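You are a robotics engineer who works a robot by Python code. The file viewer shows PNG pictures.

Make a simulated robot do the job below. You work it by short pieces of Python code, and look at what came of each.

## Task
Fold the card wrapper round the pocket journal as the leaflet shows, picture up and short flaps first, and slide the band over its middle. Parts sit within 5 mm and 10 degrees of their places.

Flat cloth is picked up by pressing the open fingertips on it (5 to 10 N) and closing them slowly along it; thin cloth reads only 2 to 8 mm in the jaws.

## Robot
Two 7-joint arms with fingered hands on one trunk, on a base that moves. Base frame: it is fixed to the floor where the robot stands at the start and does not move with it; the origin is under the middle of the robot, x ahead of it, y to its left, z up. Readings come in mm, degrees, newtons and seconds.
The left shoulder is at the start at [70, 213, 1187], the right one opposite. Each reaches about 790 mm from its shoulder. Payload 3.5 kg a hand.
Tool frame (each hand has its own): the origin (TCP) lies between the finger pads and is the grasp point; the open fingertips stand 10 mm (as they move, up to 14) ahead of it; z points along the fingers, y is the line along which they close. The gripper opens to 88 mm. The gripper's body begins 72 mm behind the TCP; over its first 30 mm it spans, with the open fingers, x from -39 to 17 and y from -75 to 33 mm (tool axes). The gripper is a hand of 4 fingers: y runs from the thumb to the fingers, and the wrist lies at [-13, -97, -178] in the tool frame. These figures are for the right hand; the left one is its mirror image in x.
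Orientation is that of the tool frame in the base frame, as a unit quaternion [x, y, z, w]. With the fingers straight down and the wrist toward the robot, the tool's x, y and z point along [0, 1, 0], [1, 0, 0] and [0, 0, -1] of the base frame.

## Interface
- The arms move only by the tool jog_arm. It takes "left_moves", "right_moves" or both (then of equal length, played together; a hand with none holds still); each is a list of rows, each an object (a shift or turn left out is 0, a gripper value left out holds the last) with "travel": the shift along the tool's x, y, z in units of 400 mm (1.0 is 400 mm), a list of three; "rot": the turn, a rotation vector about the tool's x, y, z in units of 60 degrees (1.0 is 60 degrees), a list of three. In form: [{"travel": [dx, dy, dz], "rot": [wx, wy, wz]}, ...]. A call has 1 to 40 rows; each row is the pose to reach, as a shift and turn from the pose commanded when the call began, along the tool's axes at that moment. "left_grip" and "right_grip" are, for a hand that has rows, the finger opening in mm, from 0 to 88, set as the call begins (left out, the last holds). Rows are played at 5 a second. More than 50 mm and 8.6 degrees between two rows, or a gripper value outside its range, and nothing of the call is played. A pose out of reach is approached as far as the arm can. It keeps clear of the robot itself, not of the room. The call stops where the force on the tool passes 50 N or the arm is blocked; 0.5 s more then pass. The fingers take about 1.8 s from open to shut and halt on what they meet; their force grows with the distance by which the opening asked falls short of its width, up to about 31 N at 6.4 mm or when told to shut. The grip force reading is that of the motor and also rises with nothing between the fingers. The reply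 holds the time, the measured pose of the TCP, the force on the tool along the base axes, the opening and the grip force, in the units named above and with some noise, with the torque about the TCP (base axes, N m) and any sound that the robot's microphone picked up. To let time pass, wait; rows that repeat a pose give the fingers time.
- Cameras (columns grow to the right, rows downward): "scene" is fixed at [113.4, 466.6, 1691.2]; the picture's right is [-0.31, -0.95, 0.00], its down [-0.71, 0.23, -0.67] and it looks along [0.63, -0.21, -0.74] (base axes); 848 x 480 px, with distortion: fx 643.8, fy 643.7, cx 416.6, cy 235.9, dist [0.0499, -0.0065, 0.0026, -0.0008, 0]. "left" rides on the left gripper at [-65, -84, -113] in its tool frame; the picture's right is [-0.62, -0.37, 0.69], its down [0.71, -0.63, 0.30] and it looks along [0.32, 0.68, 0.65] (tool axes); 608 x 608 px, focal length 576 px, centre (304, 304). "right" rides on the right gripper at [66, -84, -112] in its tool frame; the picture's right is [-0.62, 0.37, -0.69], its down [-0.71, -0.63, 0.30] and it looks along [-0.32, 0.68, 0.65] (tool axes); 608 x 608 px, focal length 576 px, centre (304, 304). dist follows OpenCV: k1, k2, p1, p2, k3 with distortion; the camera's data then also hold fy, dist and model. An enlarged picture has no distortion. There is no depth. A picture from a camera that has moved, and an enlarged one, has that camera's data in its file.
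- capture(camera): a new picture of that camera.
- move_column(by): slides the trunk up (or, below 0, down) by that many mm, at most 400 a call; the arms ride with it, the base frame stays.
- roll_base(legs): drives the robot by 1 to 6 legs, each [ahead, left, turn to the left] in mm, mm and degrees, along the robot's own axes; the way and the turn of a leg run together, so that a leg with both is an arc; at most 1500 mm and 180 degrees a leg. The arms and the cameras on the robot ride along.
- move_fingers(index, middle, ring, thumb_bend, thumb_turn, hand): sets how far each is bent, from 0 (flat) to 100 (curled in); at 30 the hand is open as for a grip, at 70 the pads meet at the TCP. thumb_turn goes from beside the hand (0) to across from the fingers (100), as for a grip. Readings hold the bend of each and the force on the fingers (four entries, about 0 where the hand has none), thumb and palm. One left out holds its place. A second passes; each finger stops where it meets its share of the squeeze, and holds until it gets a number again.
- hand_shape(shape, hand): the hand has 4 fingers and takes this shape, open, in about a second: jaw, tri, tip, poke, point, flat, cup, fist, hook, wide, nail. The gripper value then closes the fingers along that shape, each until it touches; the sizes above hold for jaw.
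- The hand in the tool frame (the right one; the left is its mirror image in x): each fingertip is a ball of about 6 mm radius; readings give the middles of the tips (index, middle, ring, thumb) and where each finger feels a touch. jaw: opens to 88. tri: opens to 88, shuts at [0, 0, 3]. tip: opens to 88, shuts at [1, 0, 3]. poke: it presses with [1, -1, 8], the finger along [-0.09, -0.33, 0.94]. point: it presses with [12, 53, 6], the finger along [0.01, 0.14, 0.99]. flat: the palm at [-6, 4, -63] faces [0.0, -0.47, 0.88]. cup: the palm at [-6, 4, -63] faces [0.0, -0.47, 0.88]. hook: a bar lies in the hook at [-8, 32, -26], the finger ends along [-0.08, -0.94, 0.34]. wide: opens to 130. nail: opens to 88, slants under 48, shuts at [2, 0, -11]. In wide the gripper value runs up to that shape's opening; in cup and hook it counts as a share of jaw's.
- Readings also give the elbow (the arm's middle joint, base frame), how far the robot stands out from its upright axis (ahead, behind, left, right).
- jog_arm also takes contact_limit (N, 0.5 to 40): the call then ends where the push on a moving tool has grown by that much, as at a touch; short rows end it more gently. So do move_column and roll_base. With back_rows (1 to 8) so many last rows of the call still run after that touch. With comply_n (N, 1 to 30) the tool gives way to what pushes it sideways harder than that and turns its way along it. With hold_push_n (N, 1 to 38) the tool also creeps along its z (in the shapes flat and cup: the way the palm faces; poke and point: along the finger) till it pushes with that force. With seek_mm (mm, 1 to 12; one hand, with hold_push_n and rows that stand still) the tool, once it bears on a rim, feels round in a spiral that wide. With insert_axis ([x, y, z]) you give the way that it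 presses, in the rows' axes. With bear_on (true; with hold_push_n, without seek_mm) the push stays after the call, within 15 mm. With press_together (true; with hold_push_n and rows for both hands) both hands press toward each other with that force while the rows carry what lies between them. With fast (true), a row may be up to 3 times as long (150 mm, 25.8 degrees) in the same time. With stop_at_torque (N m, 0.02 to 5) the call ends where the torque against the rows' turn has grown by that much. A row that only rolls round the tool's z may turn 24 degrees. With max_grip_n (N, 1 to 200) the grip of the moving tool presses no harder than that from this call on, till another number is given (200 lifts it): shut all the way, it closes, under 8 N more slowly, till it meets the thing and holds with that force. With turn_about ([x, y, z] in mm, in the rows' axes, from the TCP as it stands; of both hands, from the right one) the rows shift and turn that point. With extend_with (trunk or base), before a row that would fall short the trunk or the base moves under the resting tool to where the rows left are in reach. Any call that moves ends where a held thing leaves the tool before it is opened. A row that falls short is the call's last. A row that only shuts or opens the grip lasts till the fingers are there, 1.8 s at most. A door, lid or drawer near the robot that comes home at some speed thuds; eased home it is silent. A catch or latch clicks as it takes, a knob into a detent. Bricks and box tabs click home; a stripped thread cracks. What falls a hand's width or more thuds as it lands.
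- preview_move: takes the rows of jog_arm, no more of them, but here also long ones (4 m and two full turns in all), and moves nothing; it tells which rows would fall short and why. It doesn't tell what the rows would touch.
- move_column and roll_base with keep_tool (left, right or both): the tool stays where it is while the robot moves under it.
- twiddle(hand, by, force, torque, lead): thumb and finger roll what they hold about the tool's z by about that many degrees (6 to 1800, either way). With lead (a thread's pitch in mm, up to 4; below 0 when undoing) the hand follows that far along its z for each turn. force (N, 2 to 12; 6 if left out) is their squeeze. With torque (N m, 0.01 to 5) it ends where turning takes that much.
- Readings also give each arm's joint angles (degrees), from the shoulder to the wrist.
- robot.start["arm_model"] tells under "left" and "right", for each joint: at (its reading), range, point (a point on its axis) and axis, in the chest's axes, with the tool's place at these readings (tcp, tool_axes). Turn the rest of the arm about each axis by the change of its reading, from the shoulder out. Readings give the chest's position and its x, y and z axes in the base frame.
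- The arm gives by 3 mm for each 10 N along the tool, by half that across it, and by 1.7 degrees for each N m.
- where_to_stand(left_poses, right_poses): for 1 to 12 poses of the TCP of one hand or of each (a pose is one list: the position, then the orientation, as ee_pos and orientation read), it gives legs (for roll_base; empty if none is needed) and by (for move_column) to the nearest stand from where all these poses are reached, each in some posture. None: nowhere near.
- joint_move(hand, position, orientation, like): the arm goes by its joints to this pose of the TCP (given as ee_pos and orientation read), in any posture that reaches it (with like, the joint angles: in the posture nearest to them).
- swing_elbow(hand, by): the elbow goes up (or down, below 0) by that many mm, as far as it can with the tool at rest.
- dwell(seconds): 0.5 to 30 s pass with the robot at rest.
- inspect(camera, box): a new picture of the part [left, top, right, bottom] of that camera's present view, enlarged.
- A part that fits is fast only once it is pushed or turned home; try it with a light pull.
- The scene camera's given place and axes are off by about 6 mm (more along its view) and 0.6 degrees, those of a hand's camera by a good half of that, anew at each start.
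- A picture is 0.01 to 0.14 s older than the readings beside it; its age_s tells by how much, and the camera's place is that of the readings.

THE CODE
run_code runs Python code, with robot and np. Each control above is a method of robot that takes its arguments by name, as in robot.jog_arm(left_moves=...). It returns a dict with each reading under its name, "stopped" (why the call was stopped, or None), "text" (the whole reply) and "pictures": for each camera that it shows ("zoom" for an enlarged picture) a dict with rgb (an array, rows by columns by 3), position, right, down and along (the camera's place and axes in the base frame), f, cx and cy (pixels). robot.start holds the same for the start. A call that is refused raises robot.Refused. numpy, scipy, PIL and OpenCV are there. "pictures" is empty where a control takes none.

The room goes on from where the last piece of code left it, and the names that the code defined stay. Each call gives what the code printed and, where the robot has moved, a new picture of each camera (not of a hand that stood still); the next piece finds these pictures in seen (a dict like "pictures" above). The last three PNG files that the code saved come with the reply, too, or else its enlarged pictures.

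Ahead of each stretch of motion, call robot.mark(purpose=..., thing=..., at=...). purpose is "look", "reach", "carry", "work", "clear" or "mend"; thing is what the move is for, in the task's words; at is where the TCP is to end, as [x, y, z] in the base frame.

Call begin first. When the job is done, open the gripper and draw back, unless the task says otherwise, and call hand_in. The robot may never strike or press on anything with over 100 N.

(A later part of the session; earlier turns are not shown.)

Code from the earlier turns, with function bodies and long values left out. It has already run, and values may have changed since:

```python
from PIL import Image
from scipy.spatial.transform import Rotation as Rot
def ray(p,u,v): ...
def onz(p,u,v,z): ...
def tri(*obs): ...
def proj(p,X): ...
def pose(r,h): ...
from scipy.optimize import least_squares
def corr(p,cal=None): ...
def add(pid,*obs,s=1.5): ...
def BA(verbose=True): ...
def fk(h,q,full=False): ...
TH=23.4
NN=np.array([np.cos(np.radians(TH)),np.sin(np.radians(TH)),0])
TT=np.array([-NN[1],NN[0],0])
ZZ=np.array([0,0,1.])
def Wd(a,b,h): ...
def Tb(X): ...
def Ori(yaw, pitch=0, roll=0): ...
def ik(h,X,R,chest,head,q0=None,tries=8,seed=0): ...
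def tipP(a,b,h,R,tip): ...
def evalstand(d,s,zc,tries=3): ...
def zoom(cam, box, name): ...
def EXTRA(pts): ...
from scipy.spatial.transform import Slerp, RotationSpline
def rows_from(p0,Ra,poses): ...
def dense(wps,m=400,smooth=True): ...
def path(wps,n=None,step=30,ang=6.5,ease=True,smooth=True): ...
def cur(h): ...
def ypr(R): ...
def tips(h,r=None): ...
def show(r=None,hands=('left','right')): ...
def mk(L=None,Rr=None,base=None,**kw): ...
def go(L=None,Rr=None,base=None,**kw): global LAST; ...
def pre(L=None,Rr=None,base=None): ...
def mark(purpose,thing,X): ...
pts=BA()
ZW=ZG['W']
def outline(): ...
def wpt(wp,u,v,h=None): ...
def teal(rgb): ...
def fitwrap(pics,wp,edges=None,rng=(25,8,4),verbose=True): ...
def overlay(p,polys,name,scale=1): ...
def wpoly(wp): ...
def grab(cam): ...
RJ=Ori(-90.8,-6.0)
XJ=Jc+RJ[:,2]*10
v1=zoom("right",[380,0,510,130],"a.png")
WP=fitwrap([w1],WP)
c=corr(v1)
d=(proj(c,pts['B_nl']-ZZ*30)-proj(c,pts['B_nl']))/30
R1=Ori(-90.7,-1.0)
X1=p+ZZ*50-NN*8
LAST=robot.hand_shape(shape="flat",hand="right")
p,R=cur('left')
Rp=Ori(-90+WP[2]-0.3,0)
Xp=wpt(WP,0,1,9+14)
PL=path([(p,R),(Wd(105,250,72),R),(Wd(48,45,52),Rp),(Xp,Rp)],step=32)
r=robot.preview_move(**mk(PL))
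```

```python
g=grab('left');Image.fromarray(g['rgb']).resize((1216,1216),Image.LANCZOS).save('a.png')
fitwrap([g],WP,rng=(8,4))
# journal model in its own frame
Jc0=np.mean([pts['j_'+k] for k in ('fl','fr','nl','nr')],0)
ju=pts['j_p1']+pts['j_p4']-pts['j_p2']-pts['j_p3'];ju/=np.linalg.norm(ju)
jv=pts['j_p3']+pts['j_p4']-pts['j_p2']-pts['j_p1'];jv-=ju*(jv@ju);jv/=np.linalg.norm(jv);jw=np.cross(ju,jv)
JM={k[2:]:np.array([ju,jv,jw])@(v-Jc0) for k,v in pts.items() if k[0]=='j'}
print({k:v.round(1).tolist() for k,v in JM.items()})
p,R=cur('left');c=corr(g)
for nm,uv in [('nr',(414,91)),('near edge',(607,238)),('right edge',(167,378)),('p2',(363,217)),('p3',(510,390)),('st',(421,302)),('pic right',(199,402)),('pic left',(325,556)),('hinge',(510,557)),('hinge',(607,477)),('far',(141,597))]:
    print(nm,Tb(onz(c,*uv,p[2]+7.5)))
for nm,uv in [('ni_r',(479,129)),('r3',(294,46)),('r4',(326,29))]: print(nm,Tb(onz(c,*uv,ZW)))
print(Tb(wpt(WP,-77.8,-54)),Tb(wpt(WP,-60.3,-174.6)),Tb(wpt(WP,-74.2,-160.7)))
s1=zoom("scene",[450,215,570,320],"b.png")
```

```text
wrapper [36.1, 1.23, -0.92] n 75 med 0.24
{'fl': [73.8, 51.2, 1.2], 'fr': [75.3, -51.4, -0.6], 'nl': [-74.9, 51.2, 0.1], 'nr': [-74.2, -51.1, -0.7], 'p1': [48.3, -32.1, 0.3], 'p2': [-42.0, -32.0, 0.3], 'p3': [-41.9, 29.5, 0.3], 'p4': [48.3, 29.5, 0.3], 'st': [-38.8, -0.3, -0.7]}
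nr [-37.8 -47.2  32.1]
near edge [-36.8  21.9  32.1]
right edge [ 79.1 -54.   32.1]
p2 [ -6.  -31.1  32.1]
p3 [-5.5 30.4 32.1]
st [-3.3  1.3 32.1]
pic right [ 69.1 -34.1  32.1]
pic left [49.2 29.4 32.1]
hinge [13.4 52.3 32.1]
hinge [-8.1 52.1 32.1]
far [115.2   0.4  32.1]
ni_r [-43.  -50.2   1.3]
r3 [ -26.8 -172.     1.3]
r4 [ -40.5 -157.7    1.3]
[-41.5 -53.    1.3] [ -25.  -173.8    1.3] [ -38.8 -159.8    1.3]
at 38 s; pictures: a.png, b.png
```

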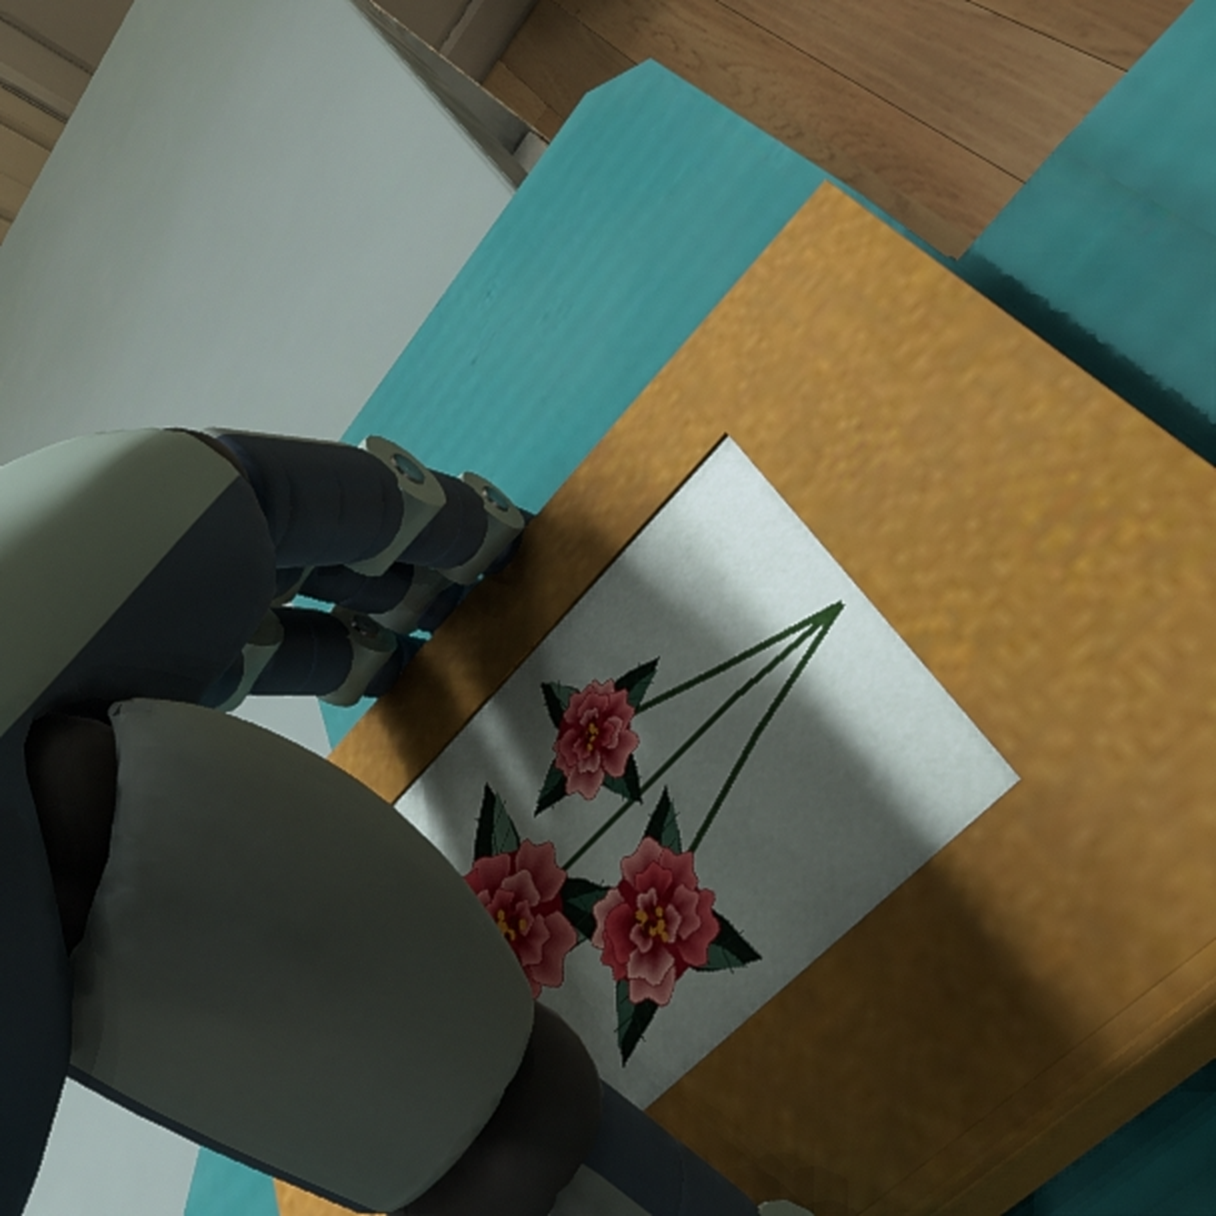

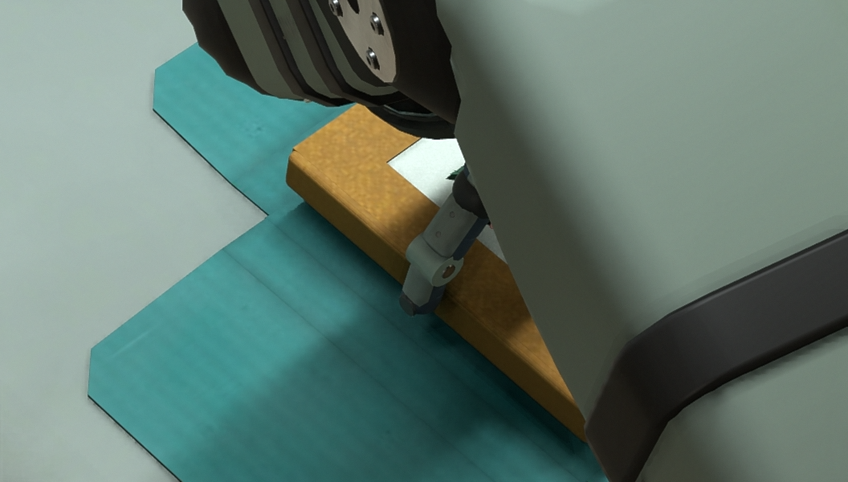

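```python
JM['nr']=np.array([-74.4,-51.2,0]);JM['fr']=np.array([74.4,-51.2,0]);JM['fl']=np.array([74.4,51.2,0]);JM['nl']=np.array([-74.4,51.2,0])
for k in ('p1','p2','p3','p4'): JM[k][2]=-0.3
JM['st'][2]=-0.6
def jpose(x): return Wd(*x[:3]), Rot.from_euler('z',TH+x[3],degrees=True).as_matrix()@Rot.from_euler('yx',[x[4],x[5]],degrees=True).as_matrix()
def fitobj(model,P,Ls,x0,prior=None):
    C={id(o[0]):corr(o[0]) for o in P+Ls}
    def res(x):
        o,R=jpose(x);r=[]
        for p,k,u,v,s in P: r+=list((proj(C[id(p)],o+R@model[k])-[u,v])/s)
        for p,k1,k2,u,v,s in Ls:
            A=o+R@model[k1];B=o+R@model[k2];c=C[id(p)]
            n=np.cross(A-c['position'],B-c['position']);n/=np.linalg.norm(n)
            r.append(n@ray(c,u,v)[1]*c['f']/s)
        if prior is not None: r+=list((x-np.array(x0))/prior)
        return np.array(r)
    so=least_squares(res,np.array(x0,float));sd=np.sqrt(np.diag(np.linalg.inv(so.jac.T@so.jac)))
    print('pose',np.round(so.x,2).tolist(),'sd',np.round(sd,2).tolist(),'res',np.round(so.fun,1).tolist());return so.x
Pp=[(g,'nr',413,90.5,1),(g,'p2',363.5,216.5,1),(g,'p3',510,389.5,1),(g,'st',420.5,301.5,1.5)]
Ll=[(g,'nr','nl',607,233.5,1),(g,'nr','fr',165,379,1),(g,'p1','p2',197,402,1),(g,'p3','p4',324,555,1),(g,'fl','fr',137,593,2)]
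jx=fitobj(JM,Pp,Ll,[38,0,32,-1,0,0])
jx=fitobj(JM,Pp+[(s1,'fl',293,149,5),(s1,'p4',387,161,5)],Ll,[38,0,32,-1,0,0])
c=corr(s1)
for q in [(77.8,54),(74.2,144.5),(60.3,158.4),(143.5,50.5),(157.8,36.5)]: print(proj(c,wpt(WP,*q)))
print(Tb(cur('left')[0]))
```

```text
pose [36.42, -0.15, 32.69, -0.33, -2.5, -0.27] sd [0.12, 0.36, 0.51, 0.17, 0.24, 0.39] res [-0.1, -0.9, 0.6, 1.8, 0.4, -0.5, -1.3, 1.1, 0.5, -1.0, -0.8, -0.8, -0.4]
pose [36.4, -0.12, 32.82, -0.35, -2.54, -0.14] sd [0.12, 0.36, 0.5, 0.17, 0.23, 0.38] res [0.2, -0.9, 0.7, 1.8, 0.2, -0.4, -1.3, 1.1, -1.1, 1.2, -1.0, 1.7, 0.6, -1.1, -0.7, -1.0, -0.2]
[267.8 215.2]
[ 90.4 350.1]
[ 87.3 395.1]
[153.4 109.4]
[155.   70.6]
[38.7  1.  24.6]
at 38 s; pictures: none, as the robot has not moved
```

```python
p,R=cur('left');o,Rj=jpose(jx)
ot,Rt=jpose([36.5,0.3,32.8,-0.55,0,0])
D=Rt@Rj.T;X1=ot+D@(p-o);R1=D@R
PL=[(p+(X1-p)*.5-ZZ*3,Slerp([0,1],Rot.from_matrix([R,R1]))(.5).as_matrix())]+[(X1-ZZ*d,R1) for d in (7,10,12.5,14.5,16,17.5,19,20.5)]
mark("carry","pocket journal",X1-ZZ*15)
go(PL,None,contact_limit=4)
g=grab('left');s1=zoom("scene",[450,215,570,320],"b.png")
```

```text
t 40.4 stopped: stopped in row 7 (left hand): the force on the tool changed by as much as was asked; the commanded pose now lies on the row's line, as far along as the tool got
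left tcp [37.5  0.5 12.2] ypr [-90.7  -0.3  -2.5] F(a,b,z) [-0.2  0.5 -0.1] w 100.5 grip 11.4 wide ff [7.4, 3.8, 1.9, 0.1, 13.5, 0.0]
   tips [[32.2, -55.3, 13.4], [46.0, -55.0, 10.6], [59.6, -56.2, 12.1], [37.1, 59.9, 15.4]] 
   q [111.7, -12.4, 17.4, 78.5, -26.1, -21.7, -60.6] elbow [-91.4 224.9 401.8]
  | left_touch: [[-6.0, 51.2, -9.3], [9.3, 50.8, 1.0], [23.4, 51.1, -5.6], [-1.0, -54.4, -7.8]]
  | left joints allow a turn about the tool's z of: [60.0, -60.0]
  | stopped in row 7 (left hand): the force on the tool changed by as much as was asked; the commanded pose now lies on the row's line, as far along as the tool got
at 40 s; pictures: scene, left, b.png
```

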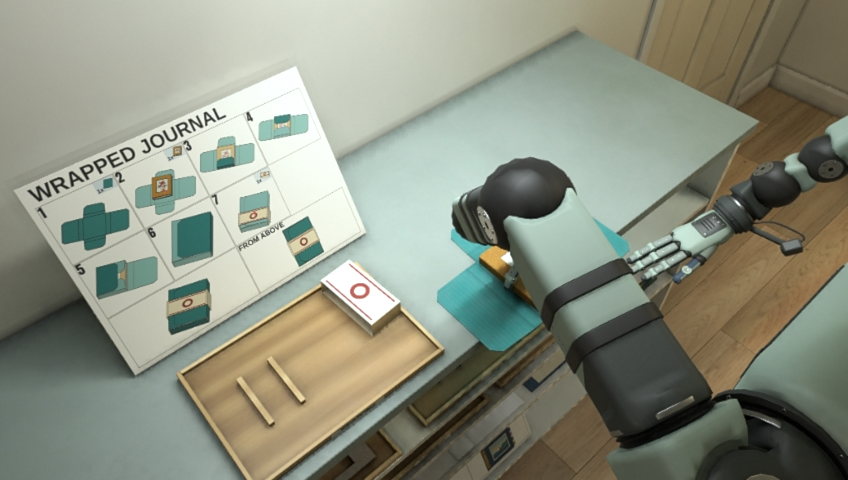

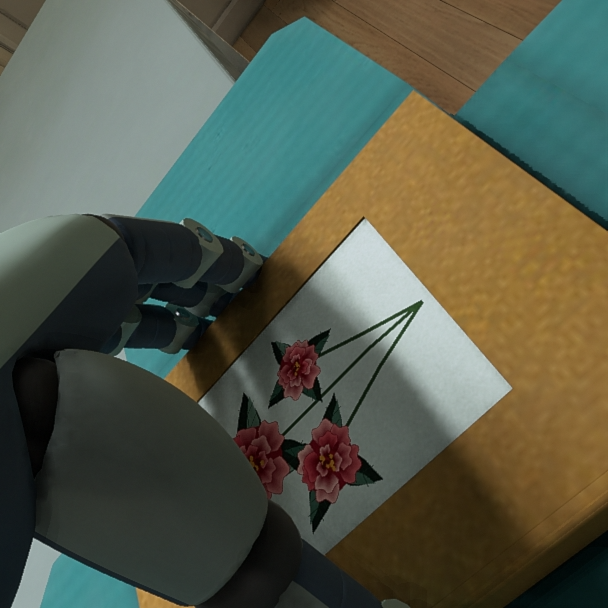

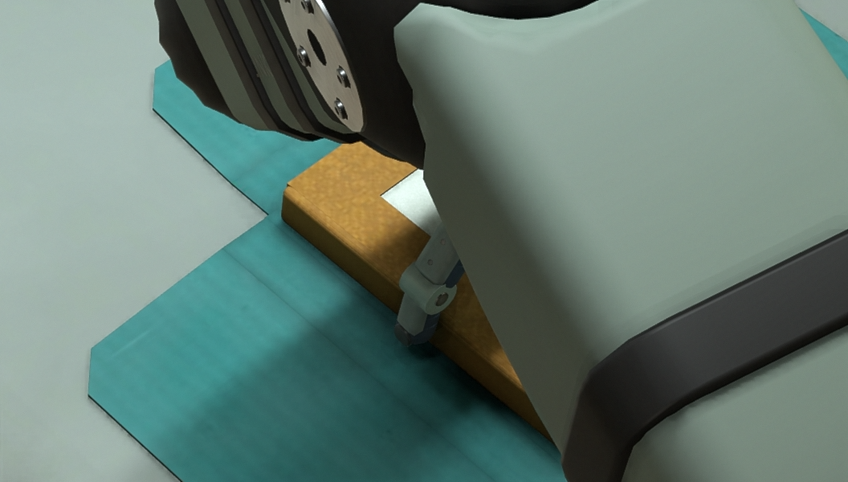

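```python
jx=fitobj(JM,[(g,'nr',413,91,1),(g,'p2',364,217,1),(g,'p3',512,388.5,1),(g,'st',422,301.5,1.5),(s1,'fl',287,185,5),(s1,'p4',380,196,5)],[(g,'nr','nl',607,232,1.5),(g,'nr','fr',167,378,1.5),(g,'p1','p2',199,402,1.5),(g,'p3','p4',327,555,1.5)],[36,0,20,0,0,0])
fitwrap([g],WP,rng=(8,4));fitwrap([s1],WP,rng=(8,4))
p,R=cur('left')
mark("work","pocket journal",p)
go([(p,R)]*4,None,hold_push_n=4,bear_on=True)
FT=np.array(LAST['right_fingertips']);RING=FT[2]
Rn=Ori(70,18,-2)
def rel(R,T,i): return [(Tb(Wd(0,0,0)+R@(t-T[i]))).round(1).tolist() for t in T]
print(rel(Rn,FT,2))
p,R=cur('right')
PR=path([(p,R),(tipP(-76,-98,-12,Rn,RING),Rn),(tipP(-78,-70,-20,Rn,RING),Rn),(tipP(-78,-12,-19,Rn,RING),Rn)],step=22)
for X,R_ in PR: print([Tb(X+R_@t).round(0).tolist() for t in FT])
r=robot.preview_move(**mk(None,PR));print(r['text'][:300])
```

```text
pose [36.34, -0.56, 19.39, -0.17, 0.1, -0.59] sd [0.14, 0.6, 0.88, 0.21, 0.34, 0.55] res [-0.1, -0.9, 0.8, 1.5, 0.5, -0.5, -1.3, 0.9, -0.4, 0.3, -0.2, 0.3, 0.1, -0.6, -0.3, -0.9]
wrapper [36.86, -2.83, -1.07] n 72 med 0.28
wrapper [37.58, 0.23, -0.26] n 61 med 0.19
t 41.5 stopped: None
left tcp [37.6  0.4 11.7] ypr [-90.7  -0.2  -2.3] F(a,b,z) [-0.2  0.8  4.2] w 101.0 grip 12.1 wide ff [7.7, 4.5, 1.9, 0.0, 14.7, 0.1]
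   tips [[31.6, -55.8, 13.1], [45.6, -54.2, 11.3], [59.7, -56.2, 11.7], [37.9, 60.2, 14.7]] 
   q [111.6, -12.4, 17.3, 78.4, -26.1, -21.6, -60.7] elbow [-93.6 227.3 401.5]
  | left_touch: [[-5.8, 51.0, -9.5], [8.4, 50.6, 0.2], [23.3, 51.1, -6.2], [-0.9, -54.2, -9.2]]
  | left joints allow a turn about the tool's z of: [60.0, -60.0]
[[-36.2, 11.0, -0.1], [-14.6, 13.7, -2.4], [0.0, 0.0, 0.0], [-71.6, -16.4, 6.2]]
[[-107.0, -92.0, 42.0], [-85.0, -89.0, 38.0], [-70.0, -103.0, 40.0], [-142.0, -119.0, 51.0]]
[[-108.0, -92.0, 28.0], [-86.0, -89.0, 25.0], [-71.0, -103.0, 27.0], [-143.0, -119.0, 37.0]]
[[-109.0, -91.0, 10.0], [-87.0, -89.0, 7.0], [-73.0, -102.0, 10.0], [-144.0, -118.0, 18.0]]
[[-111.0, -89.0, -7.0], [-90.0, -86.0, -10.0], [-75.0, -100.0, -7.0], [-146.0, -116.0, -0.0]]
[[-113.0, -76.0, -18.0], [-92.0, -73.0, -20.0], [-77.0, -87.0, -17.0], [-149.0, -103.0, -11.0]]
[[-114.0, -57.0, -20.0], [-93.0, -55.0, -22.0], [-78.0, -68.0, -20.0], [-150.0, -85.0, -14.0]]
[[-114.0, -39.0, -20.0], [-93.0, -36.0, -22.0], [-78.0, -50.0, -20.0], [-150.0, -66.0, -14.0]]
[[-114.0, -20.0, -20.0], [-93.0, -17.0, -22.0], [-78.0, -31.0, -20.0], [-150.0, -47.0, -13.0]]
[[-114.0, -6.0, -19.0], [-93.0, -3.0, -22.0], [-78.0, -17.0, -19.0], [-150.0, -33.0, -13.0]]
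[[-114.0, -1.0, -19.0], [-93.0, 2.0, -21.0], [-78.0, -12.0, -19.0], [-150.0, -28.0, -13.0]]
every row is in reach
right fingertips at the last pose, as now bent (base frame): [[556.0, 23.0, 840.0], [574.0, 34.0, 839.0], [594.0, 27.0, 841.0], [534.0, -16.0, 847.0]]
at 41 s; pictures: scene
```

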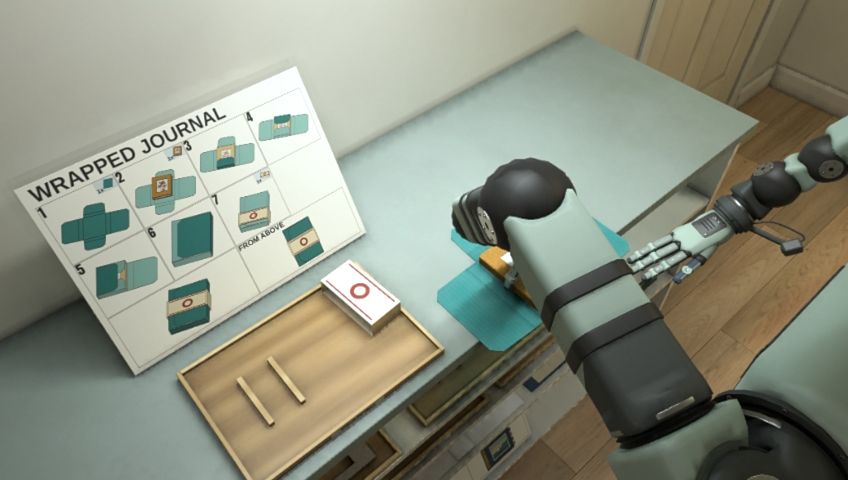

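```python
mark("reach","near short flap",PR[-1][0])
go(None,PR)
a1=37.0-77.8
def ph1(th,r,off=7.3): t=np.radians(th);return np.array([a1-r*np.cos(t)-off*np.sin(t),0.75+r*np.sin(t)-off*np.cos(t)])
wp=[cur('right')]+[(tipP(ph1(th,36)[0],-12,ph1(th,36)[1],Rn,RING),Rn) for th in (0,15,30,45,60,75,88)]
PR=path(wp,n=14)
mark("work","near short flap",PR[-1][0])
go(None,PR+[PR[-1]]*2,contact_limit=10);show(hands=['left'])
```

```text
t 43.9 stopped: None
right tcp [-126.3  -68.6  -64.4] ypr [70.  18.2 -2.1] F(a,b,z) [-0.6 -0.5 -1.1] w 0.0 grip 0.1 flat ff [0.1, 0.1, 0.5, 0.0, 0.1, 0.0]
   tips [[-113.3, 1.0, -19.4], [-91.6, 3.6, -21.6], [-77.0, -10.0, -19.2], [-148.6, -26.5, -13.2]] 
   q [93.8, 61.1, 19.3, 123.7, -21.7, -1.8, -130.6] elbow [-218.6 -381.8  308.4]
  | left_touch: [[-5.5, 50.5, -8.4], [8.6, 51.1, -0.2], [23.9, 50.9, -6.5], [0.0, -54.5, -8.6]]
  | right_touch: [-, -, [-26.8, 50.9, -57.7], -]
  | right joints allow a turn about the tool's z of: [80.0, -110.0]
t 47.9 stopped: None
right tcp [-99.9 -72.8  -6.3] ypr [70.2 18.1 -2.2] F(a,b,z) [-0.9 -0.7 -0.6] w 0.0 grip 0.0 flat ff [0.1, 0.0, 0.8, 0.1, 0.0, 0.1]
   tips [[-87.2, -3.1, 38.5], [-65.6, -0.3, 36.3], [-50.9, -13.2, 41.1], [-122.5, -30.7, 44.7]] 
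   q [111.8, 65.7, 16.9, 129.0, -9.8, -3.7, -123.4] elbow [-241.5 -389.4  344.7]
  | left_touch: [[-5.5, 50.8, -8.9], [9.4, 51.5, 2.2], [22.8, 50.3, -6.9], [0.8, -53.4, -8.1]]
  | right_touch: [-, -, [-31.3, 88.8, -22.3], -]
  | right joints allow a turn about the tool's z of: [60.0, -110.0]
t 47.9 stopped: None
left tcp [37.2  0.5 12. ] ypr [-90.5  -0.3  -2.5] F(a,b,z) [ 0.1 -0.6  3.3] w 101.0 grip 12.9 wide ff [6.9, 4.1, 1.5, 0.0, 12.4, 0.1]
   tips [[31.4, -55.8, 13.3], [46.0, -54.2, 10.0], [59.5, -56.2, 11.9], [37.5, 60.2, 15.1]] 
   q [111.7, -12.4, 17.3, 78.6, -26.0, -21.5, -60.6] elbow [-95.6 225.8 404.2]
  | left_touch: [[-5.5, 50.8, -8.9], [9.4, 51.5, 2.2], [22.8, 50.3, -6.9], [0.8, -53.4, -8.1]]
  | right_touch: [-, -, [-31.3, 88.8, -22.3], -]
  | right joints allow a turn about the tool's z of: [60.0, -110.0]
at 48 s; pictures: scene, right
```

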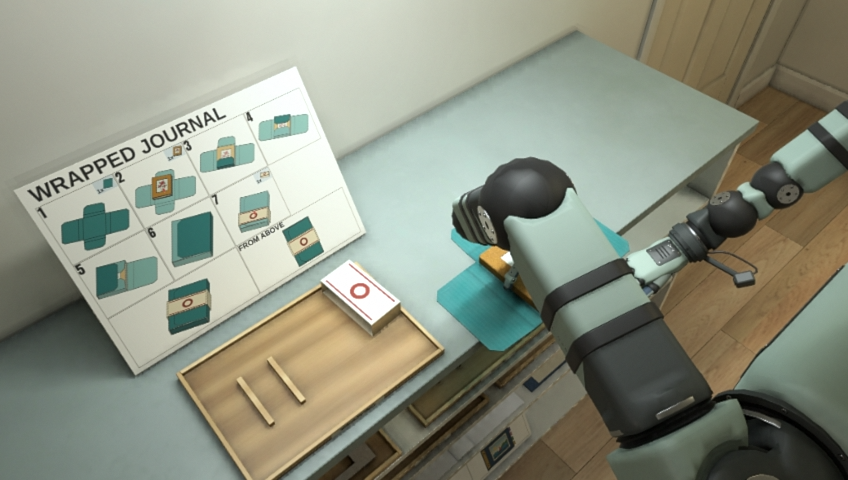

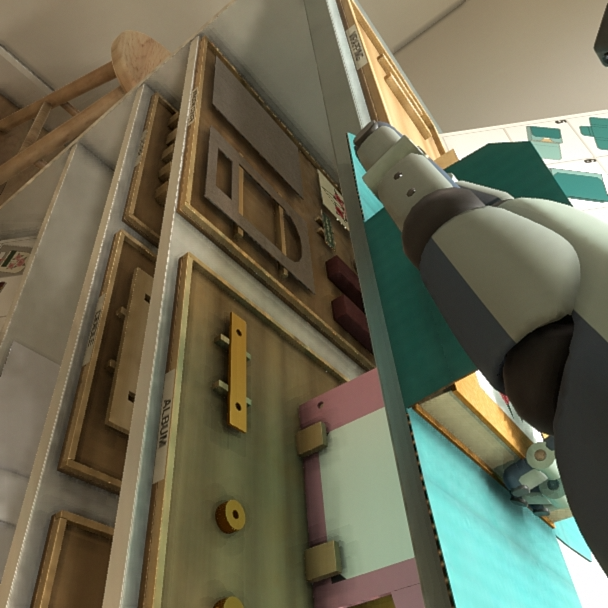

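```python
print(LAST['right_fingertips'],LAST['right_bend'])
g=grab('left');Image.fromarray(g['rgb']).save('a.png')
q=zoom("right",[380,300,560,480],"b.png")
gr=grab('right')
def flap_near(th,ph,wp):
    t=np.radians(th);f=np.radians(th+ph)
    H2=np.array([-77.8-20.3*np.cos(t),20.3*np.sin(t)])
    def P(r,v): return wpt(wp,H2[0]-r*np.cos(f),v,H2[1]+r*np.sin(f)-.7)
    return [wpt(wp,-77.8,54),P(0,53),P(45.5,50.5),P(59.7,36.5),P(59.7,-36.5),P(45.5,-50.5),P(0,-53),wpt(wp,-77.8,-54)]
overlay(gr,[(flap_near(88,0,WP),'red'),(wpoly(WP)[7:13],'yellow')],'c.png',scale=2)
```

```text
[[9.9, 80.5, -21.3], [-9.4, 89.0, -15.4], [-27.7, 83.5, -21.5], [33.5, 46.7, -39.8]] [0.0, 0.0, 0.0, 70.0, 0.0]
at 48 s; pictures: a.png, b.png, c.png
```

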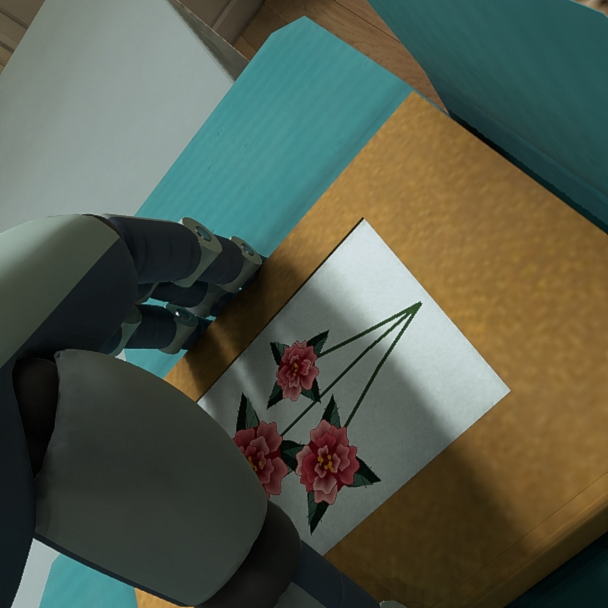

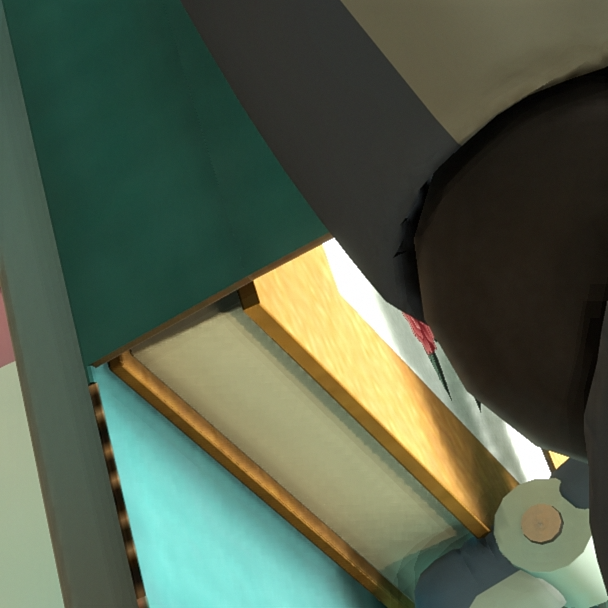

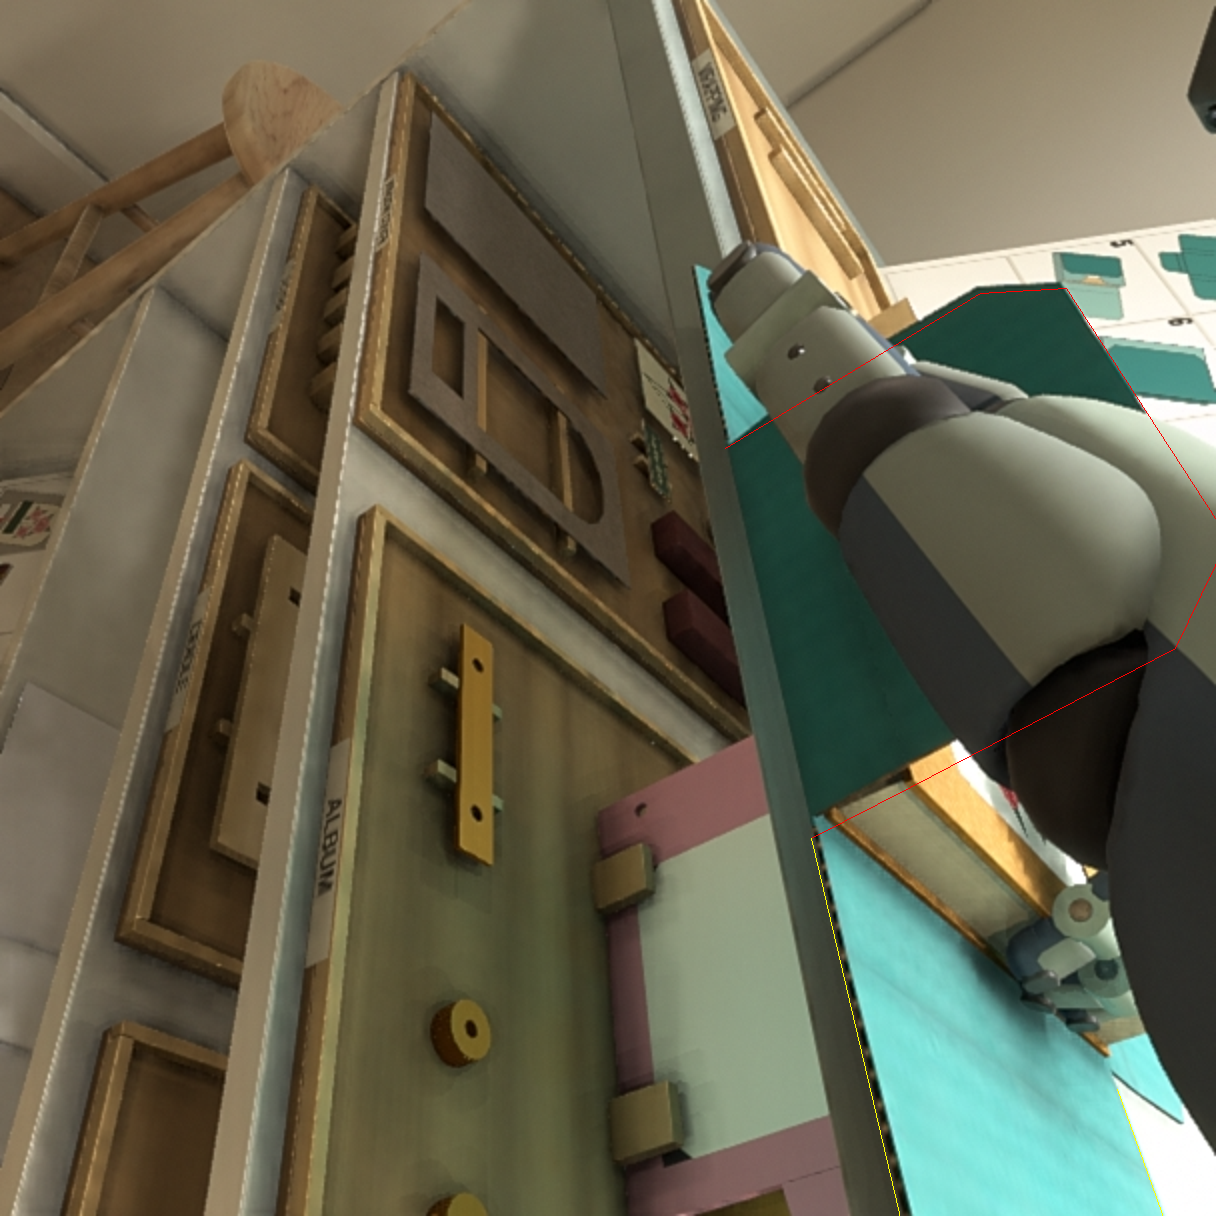

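```python
FT=np.array([[9.9,80.5,-21.3],[-9.4,89.0,-15.4],[-27.7,83.5,-21.5],[33.5,46.7,-39.8]]);RING=FT[2];MID=FT[1]
Rn2=Ori(70,18,-8);print(rel(Rn2,FT,2))
def sl(Ra,Rb,f): return Slerp([0,1],Rot.from_matrix([Ra,Rb]))(f).as_matrix()
wp=[cur('right')]
for (a,h),f in [((-46.5,42),.2),((-36,43.8),.5),((-22,40.4),.9),((-14.5,34),1),((-13.2,31),1),((-13,29),1)]:
    R_=sl(Rn,Rn2,f);wp.append((tipP(a,-12,h,R_,RING),R_))
PR=path(wp,n=11)
mark("work","near short flap",PR[-1][0])
go(None,PR+[PR[-1]]*2,contact_limit=5);show(hands=['left'])
g=grab('left');Image.fromarray(g['rgb']).save('a.png')
```

```text
[[-35.8, 10.1, -6.3], [-14.1, 12.7, -6.6], [0.0, 0.0, 0.0], [-71.6, -17.2, -2.5]]
t 51.2 stopped: None
right tcp [-57.  -72.  -20.8] ypr [69.7 18.4 -7.7] F(a,b,z) [-0.8 -0.9  4.3] w 0.0 grip 0.0 flat ff [0.0, 2.6, 0.6, 0.0, 0.0, 0.1]
   tips [[-47.7, -1.1, 23.0], [-27.7, 2.7, 25.6], [-11.6, -13.5, 26.7], [-83.7, -28.2, 26.7]] 
   q [105.2, 59.9, 21.5, 121.9, -15.8, -2.6, -124.1] elbow [-211.7 -376.9  339.5]
  | left_touch: [[-6.1, 51.6, -10.3], [9.3, 51.5, 1.4], [22.7, 50.8, -5.8], [0.2, -54.5, -8.0]]
  | right_touch: [-, [-8.4, 90.3, -14.2], [-26.9, 79.2, -14.9], -]
  | right joints allow a turn about the tool's z of: [80.0, -110.0]
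t 51.2 stopped: None
left tcp [37.5  0.5 11.9] ypr [-90.7  -0.3  -2.5] F(a,b,z) [2.5 0.1 1.8] w 101.1 grip 12.3 wide ff [7.0, 4.1, 2.0, 0.1, 13.2, 0.1]
   tips [[31.5, -55.8, 13.2], [46.2, -54.2, 9.9], [59.6, -56.2, 11.8], [37.8, 60.3, 15.0]] 
   q [111.7, -12.4, 17.3, 78.5, -26.1, -21.7, -60.6] elbow [-92.  226.6 402.8]
  | left_touch: [[-6.1, 51.6, -10.3], [9.3, 51.5, 1.4], [22.7, 50.8, -5.8], [0.2, -54.5, -8.0]]
  | right_touch: [-, [-8.4, 90.3, -14.2], [-26.9, 79.2, -14.9], -]
  | right joints allow a turn about the tool's z of: [80.0, -110.0]
at 51 s; pictures: scene, right, a.png
```

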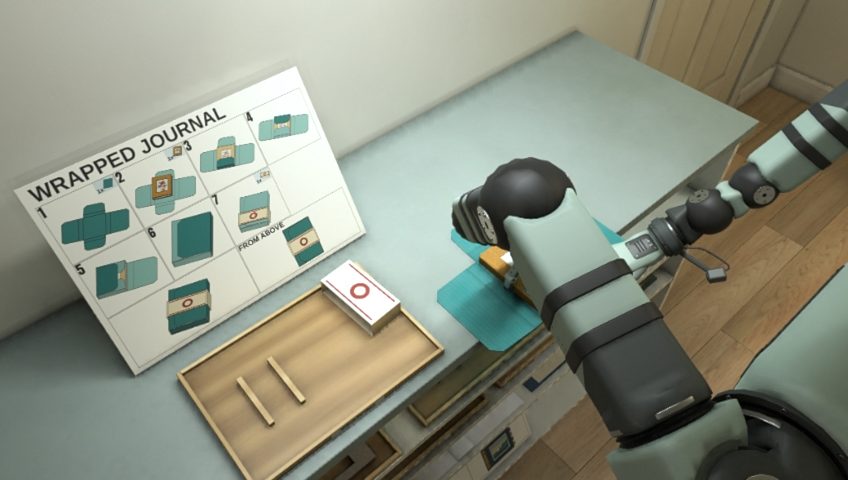

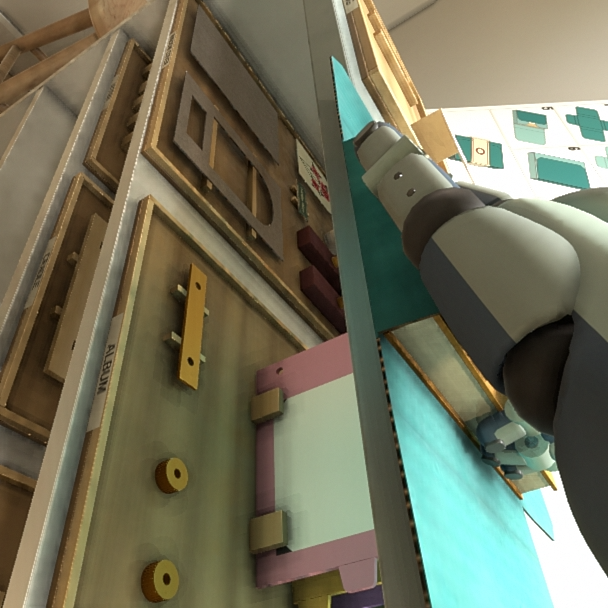

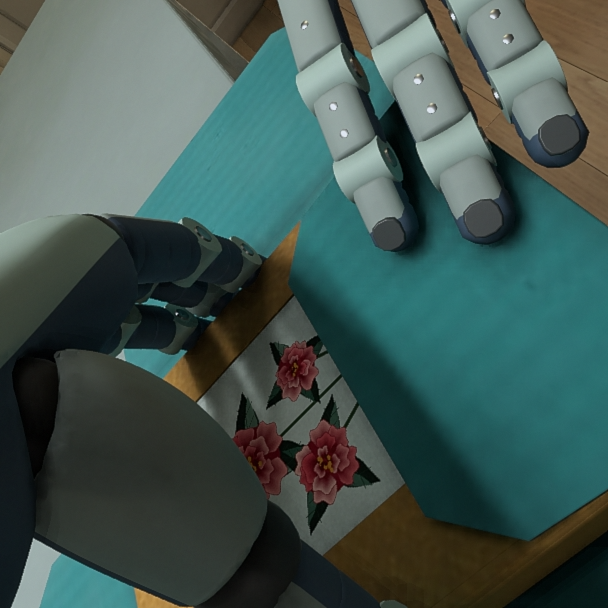

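```python
p,R=cur('left')
X1=p+ZZ*62+NN*45+TT*45;R1=Ori(-90,3)
mark("clear","pocket journal",X1)
PL=[(p,R)]*3+path([(p,R),(p+ZZ*25,R),(X1,R1)],n=7)
go(PL,None,left_grip=122);show(hands=['right'])
LAST=robot.hand_shape(shape="flat",hand="left");print(LAST['left_fingertips'])
```

```text
t 54.5 stopped: None
left tcp [79.1 46.1 72.4] ypr [-90.4   3.   -0. ] F(a,b,z) [-1.   0.3  0.2] w 121.9 grip 0.1 wide ff [0.1, 0.1, 0.0, 0.0, 0.0, 0.0]
   tips [[73.5, -20.4, 85.6], [88.6, -21.4, 82.2], [101.9, -20.4, 86.6], [79.4, 113.8, 78.5]] 
   q [117.1, -4.2, 15.7, 77.8, -31.3, -28.3, -62.2] elbow [-96.1 267.6 432. ]
  | right_touch: [-, [-9.0, 87.6, -12.6], -, -]
  | left joints allow a turn about the tool's z of: [60.0, -80.0]
t 54.5 stopped: None
right tcp [-56.  -70.9 -19.6] ypr [69.8 18.6 -7.7] F(a,b,z) [-1.   1.1  5. ] w 0.0 grip 0.1 flat ff [0.1, 3.9, 0.1, 0.0, 0.0, 0.1]
   tips [[-46.9, -0.2, 24.5], [-25.1, 1.8, 26.1], [-11.8, -10.6, 28.3], [-82.8, -27.3, 28.0]] 
   q [105.2, 59.9, 21.5, 121.8, -16.0, -2.8, -124.3] elbow [-212.9 -378.6  338.7]
  | right_touch: [-, [-9.0, 87.6, -12.6], -, -]
  | left joints allow a turn about the tool's z of: [60.0, -80.0]
[[-10.2, 80.4, -20.2], [9.2, 87.1, -13.6], [27.7, 81.2, -19.3], [-45.5, 39.9, -38.5]]
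at 55 s; pictures: scene, left
```

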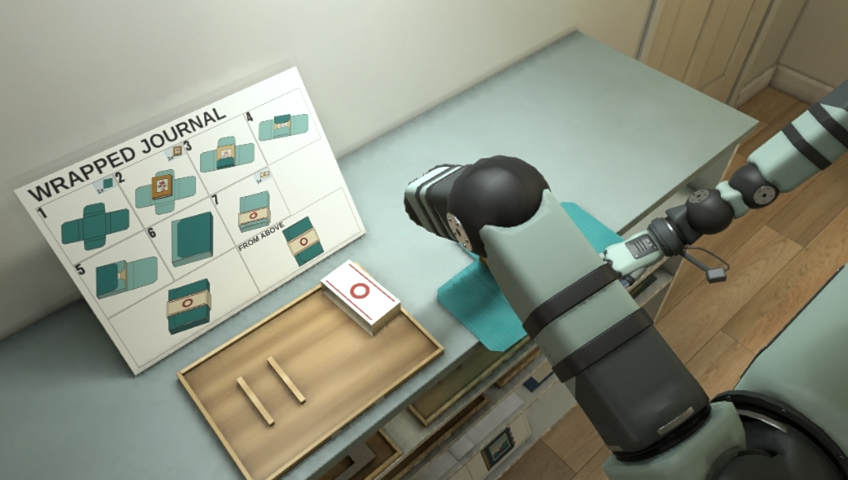

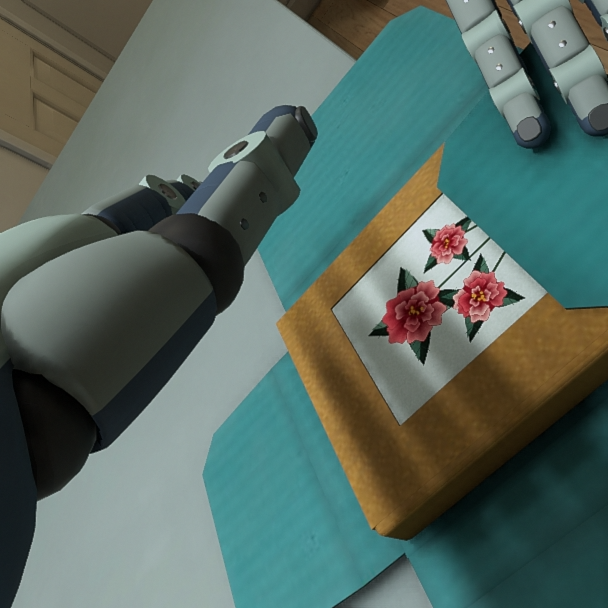

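```python
g=dict(seen['left'],cam='left')
jx=fitobj(JM,[(g,'p1',332,310,1),(g,'p4',401,424,1),(g,'p2',443,194,1.5),(g,'fr',277,323,1.5),(g,'fl',374,529,2)],[(g,'p3','p4',546,294,1.5),(g,'nr','fr',443,144,1.5)],[36,0,20,0,0,0])
FL=FT*[-1,1,1]
def about_edge(X,R,deg,a0=2.):
    Q=Rot.from_rotvec(-TT*np.radians(deg)).as_matrix();o=Wd(a0,0,0)
    return o+Q@(X-o),Q@R
Rf=Ori(-90,7);print(rel(Rf,FL,0))
pl,Rl=cur('left');pr,Rr=cur('right')
Xf0=tipP(152,74,14.5,Rf,FL[0])
PL=path([(pl,Rl),(tipP(150,70,62,Rf,FL[0]),Rf),(Xf0,Rf)],n=11)
for X,R_ in PL: print([Tb(X+R_@t).round(0).tolist() for t in FL])
r=robot.preview_move(**mk(PL));print(r['text'][:400])
```

```text
pose [60.83, -29.3, -15.87, -6.56, 7.62, -16.93] sd [0.56, 0.97, 1.18, 0.44, 0.82, 0.81] res [-3.3, 11.0, -6.4, 2.0, 7.9, -6.8, 3.7, 1.2, 4.4, -15.2, 1.3, -2.2]
[[0.0, 0.0, 0.0], [19.3, -9.2, -4.8], [37.6, -3.0, 0.6], [-23.6, 35.8, 14.2]]
[[72.0, -29.0, 97.0], [91.0, -38.0, 91.0], [110.0, -32.0, 97.0], [49.0, 6.0, 113.0]]
[[81.0, -18.0, 97.0], [100.0, -27.0, 91.0], [119.0, -21.0, 97.0], [58.0, 17.0, 113.0]]
[[95.0, -1.0, 96.0], [114.0, -10.0, 90.0], [132.0, -4.0, 96.0], [71.0, 34.0, 112.0]]
[[108.0, 16.0, 93.0], [127.0, 7.0, 88.0], [146.0, 13.0, 94.0], [85.0, 51.0, 109.0]]
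[[121.0, 32.0, 89.0], [141.0, 23.0, 84.0], [159.0, 29.0, 90.0], [98.0, 68.0, 105.0]]
[[134.0, 48.0, 83.0], [153.0, 39.0, 78.0], [172.0, 45.0, 83.0], [111.0, 84.0, 98.0]]
[[145.0, 63.0, 73.0], [165.0, 54.0, 68.0], [183.0, 60.0, 73.0], [122.0, 99.0, 87.0]]
[[151.0, 71.0, 55.0], [170.0, 62.0, 50.0], [188.0, 68.0, 56.0], [127.0, 107.0, 69.0]]
[[152.0, 73.0, 34.0], [171.0, 64.0, 29.0], [189.0, 70.0, 35.0], [128.0, 109.0, 48.0]]
[[152.0, 74.0, 19.0], [171.0, 65.0, 15.0], [190.0, 71.0, 20.0], [128.0, 110.0, 34.0]]
[[152.0, 74.0, 15.0], [171.0, 65.0, 10.0], [190.0, 71.0, 15.0], [128.0, 110.0, 29.0]]
every row is in reach
left fingertips at the last pose, as now bent (base frame): [[772.0, 196.0, 873.0], [792.0, 197.0, 869.0], [806.0, 210.0, 872.0], [723.0, 220.0, 886.0]]
at 55 s; pictures: scene
```

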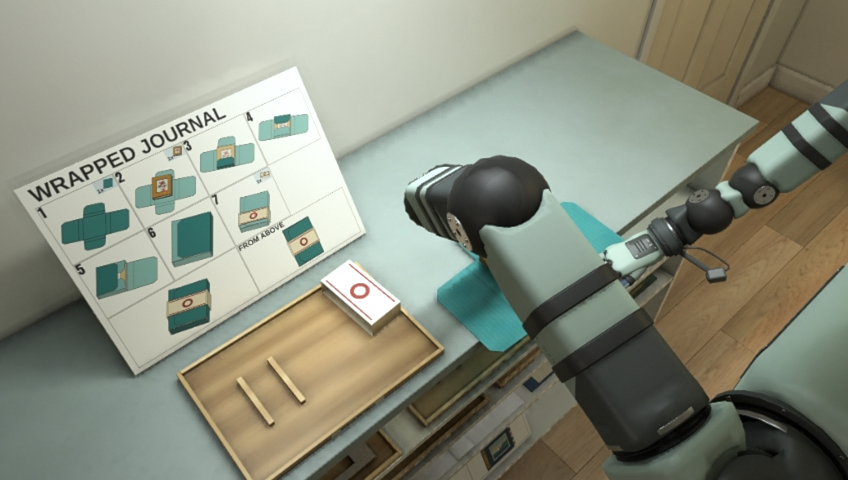

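```python
jx=fitobj(JM,[(g,'p1',332,310,1),(g,'p4',401,424,1),(g,'fr',277,323,1.5),(g,'fl',374,529,2)],[(g,'p1','p2',443,194,1.5),(g,'p3','p4',546,294,1.5),(g,'nr','fr',443,144,1.5)],[36,0,20,0,0,0])
tilt0=float(np.clip(-jx[4],0,4));print('tilt now',tilt0)
Rf=Ori(-90,7,8);print(rel(Rf,FL,0))
Xf0=tipP(152,76,11.5,Rf,FL[0])
PL=path([(pl,Rl),(tipP(150,72,62,Rf,FL[0]),Rf),(Xf0,Rf)],n=12)
f=np.arange(1,13)/12;f=f*f*(3-2*f)
PR=[about_edge(pr-ZZ*0.8,Rr,(12.5-tilt0)*k) for k in f]
mark("reach","far short flap",Xf0)
r=robot.preview_move(**mk(PL,PR));print(r['text'][:100])
if 'every row is in reach' in r['text']: go(PL,PR)
```

```text
pose [36.14, -1.18, 20.1, -0.48, -2.68, -0.27] sd [1.03, 1.41, 1.84, 0.5, 0.67, 0.9] res [0.2, -0.4, 0.0, 0.5, -0.3, 0.2, 0.1, -0.3, -0.1, -0.4, 0.2]
tilt now 2.68392595545951
[[0.0, 0.0, 0.0], [19.8, -9.2, -2.1], [37.2, -3.0, 5.8], [-25.4, 35.8, 10.8]]
every row is in reach
left fingertips at the last pose, as now bent (base frame): [[771.0, 198.0, 87
t 58.2 stopped: None
left tcp [168.4 153.8 -17.9] ypr [-89.4   7.    7.9] F(a,b,z) [-0.5 -0.7  0.6] w 80.7 grip 0.0 flat ff [0.1, 0.0, 0.0, 0.0, 0.0, 0.0]
   tips [[155.1, 75.2, 10.3], [173.6, 67.4, 9.5], [191.9, 75.0, 15.5], [128.9, 110.2, 22.6]] 
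   q [91.3, 7.9, 14.9, 45.2, -38.8, -38.0, -73.7] elbow [-74.1 332.7 301.7]
right tcp [-51.  -71.7 -31.9] ypr [ 69.2  21.8 -16.9] F(a,b,z) [-3.8 -0.9  2.3] w 0.0 grip 0.0 flat ff [0.0, 4.1, 0.1, 0.1, 0.0, 0.1]
   tips [[-49.6, -0.7, 12.7], [-28.5, 2.7, 17.5], [-15.3, -10.6, 23.7], [-85.6, -28.0, 10.3]] 
   q [97.6, 60.6, 22.0, 121.3, -25.9, 0.0, -137.2] elbow [-213.6 -378.2  319.1]
  | right_touch: [-, [-8.5, 89.6, -13.5], -, -]
  | left joints allow a turn about the tool's z of: [20.0, -160.0]
  | right joints allow a turn about the tool's z of: [80.0, -110.0]
at 58 s; pictures: scene, right, left
```

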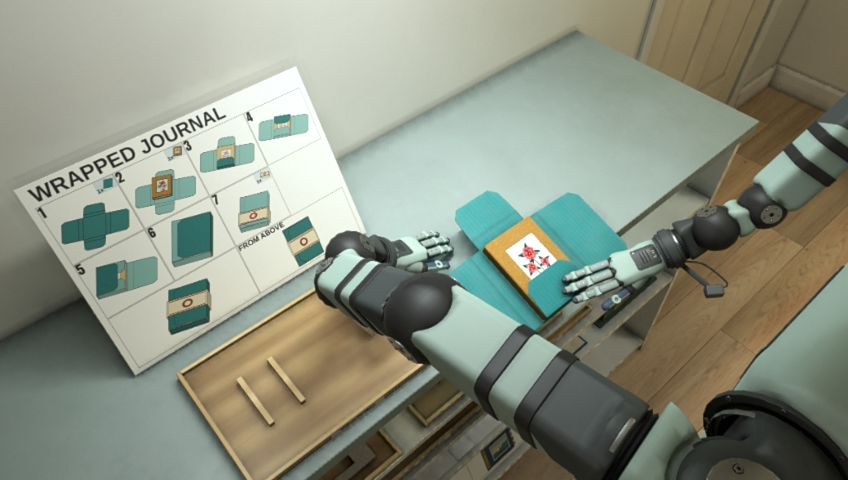

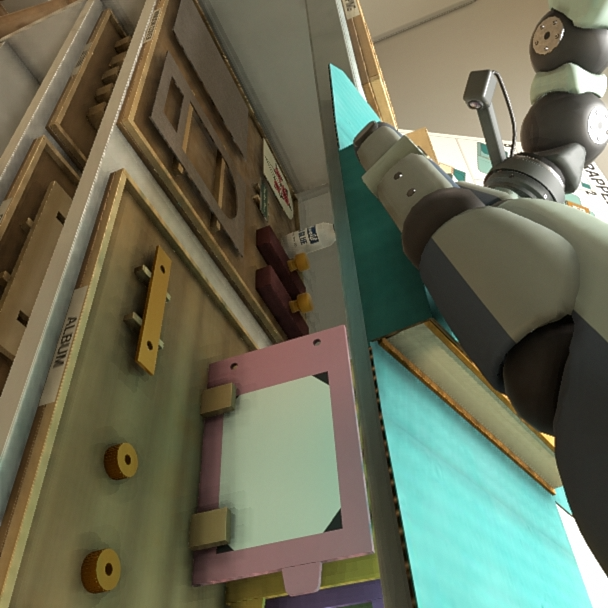

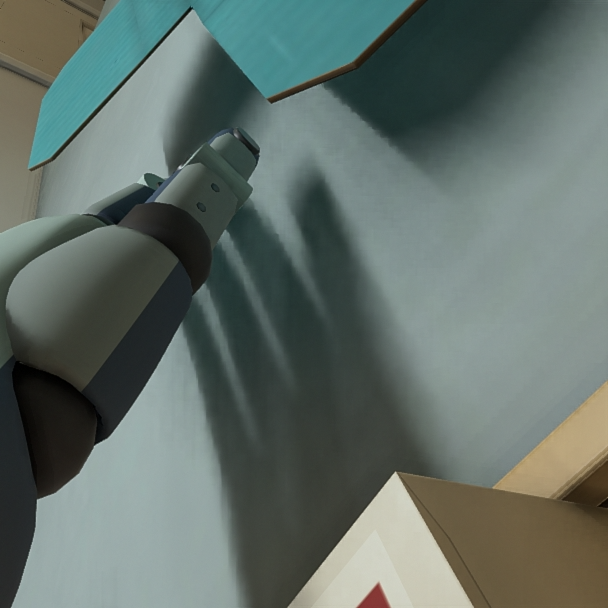

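```python
s1=zoom("scene",[430,175,640,330],"a.png");g=grab('left')
def wp3(x,u,v,w=0):
    o,R=jpose(x);return o+R@np.array([u,v,w])
def guess(tau,da=0):
    X,_=about_edge(wpt(WP,0,0),np.eye(3),tau);t=Tb(X);return [t[0]+da,t[1],t[2],WP[2],-tau,0]
xg=guess(13);O=outline()
overlay(s1,[([wp3(xg,*q) for q in list(O[:13])],'red'),([wp3(xg,*q) for q in list(O[19:])+[O[0]]],'red'),([wp3(xg,JM[k][0]-.5,JM[k][1]-.5,18) for k in ('fl','fr','nr','nl','fl')],'yellow')],'a.png')
overlay(g,[([wp3(xg,*q) for q in [(0,158.4)]+list(O[22:])+list(O[:8])],'red')],'b.png')
```

```text
at 58 s; pictures: a.png, b.png
```

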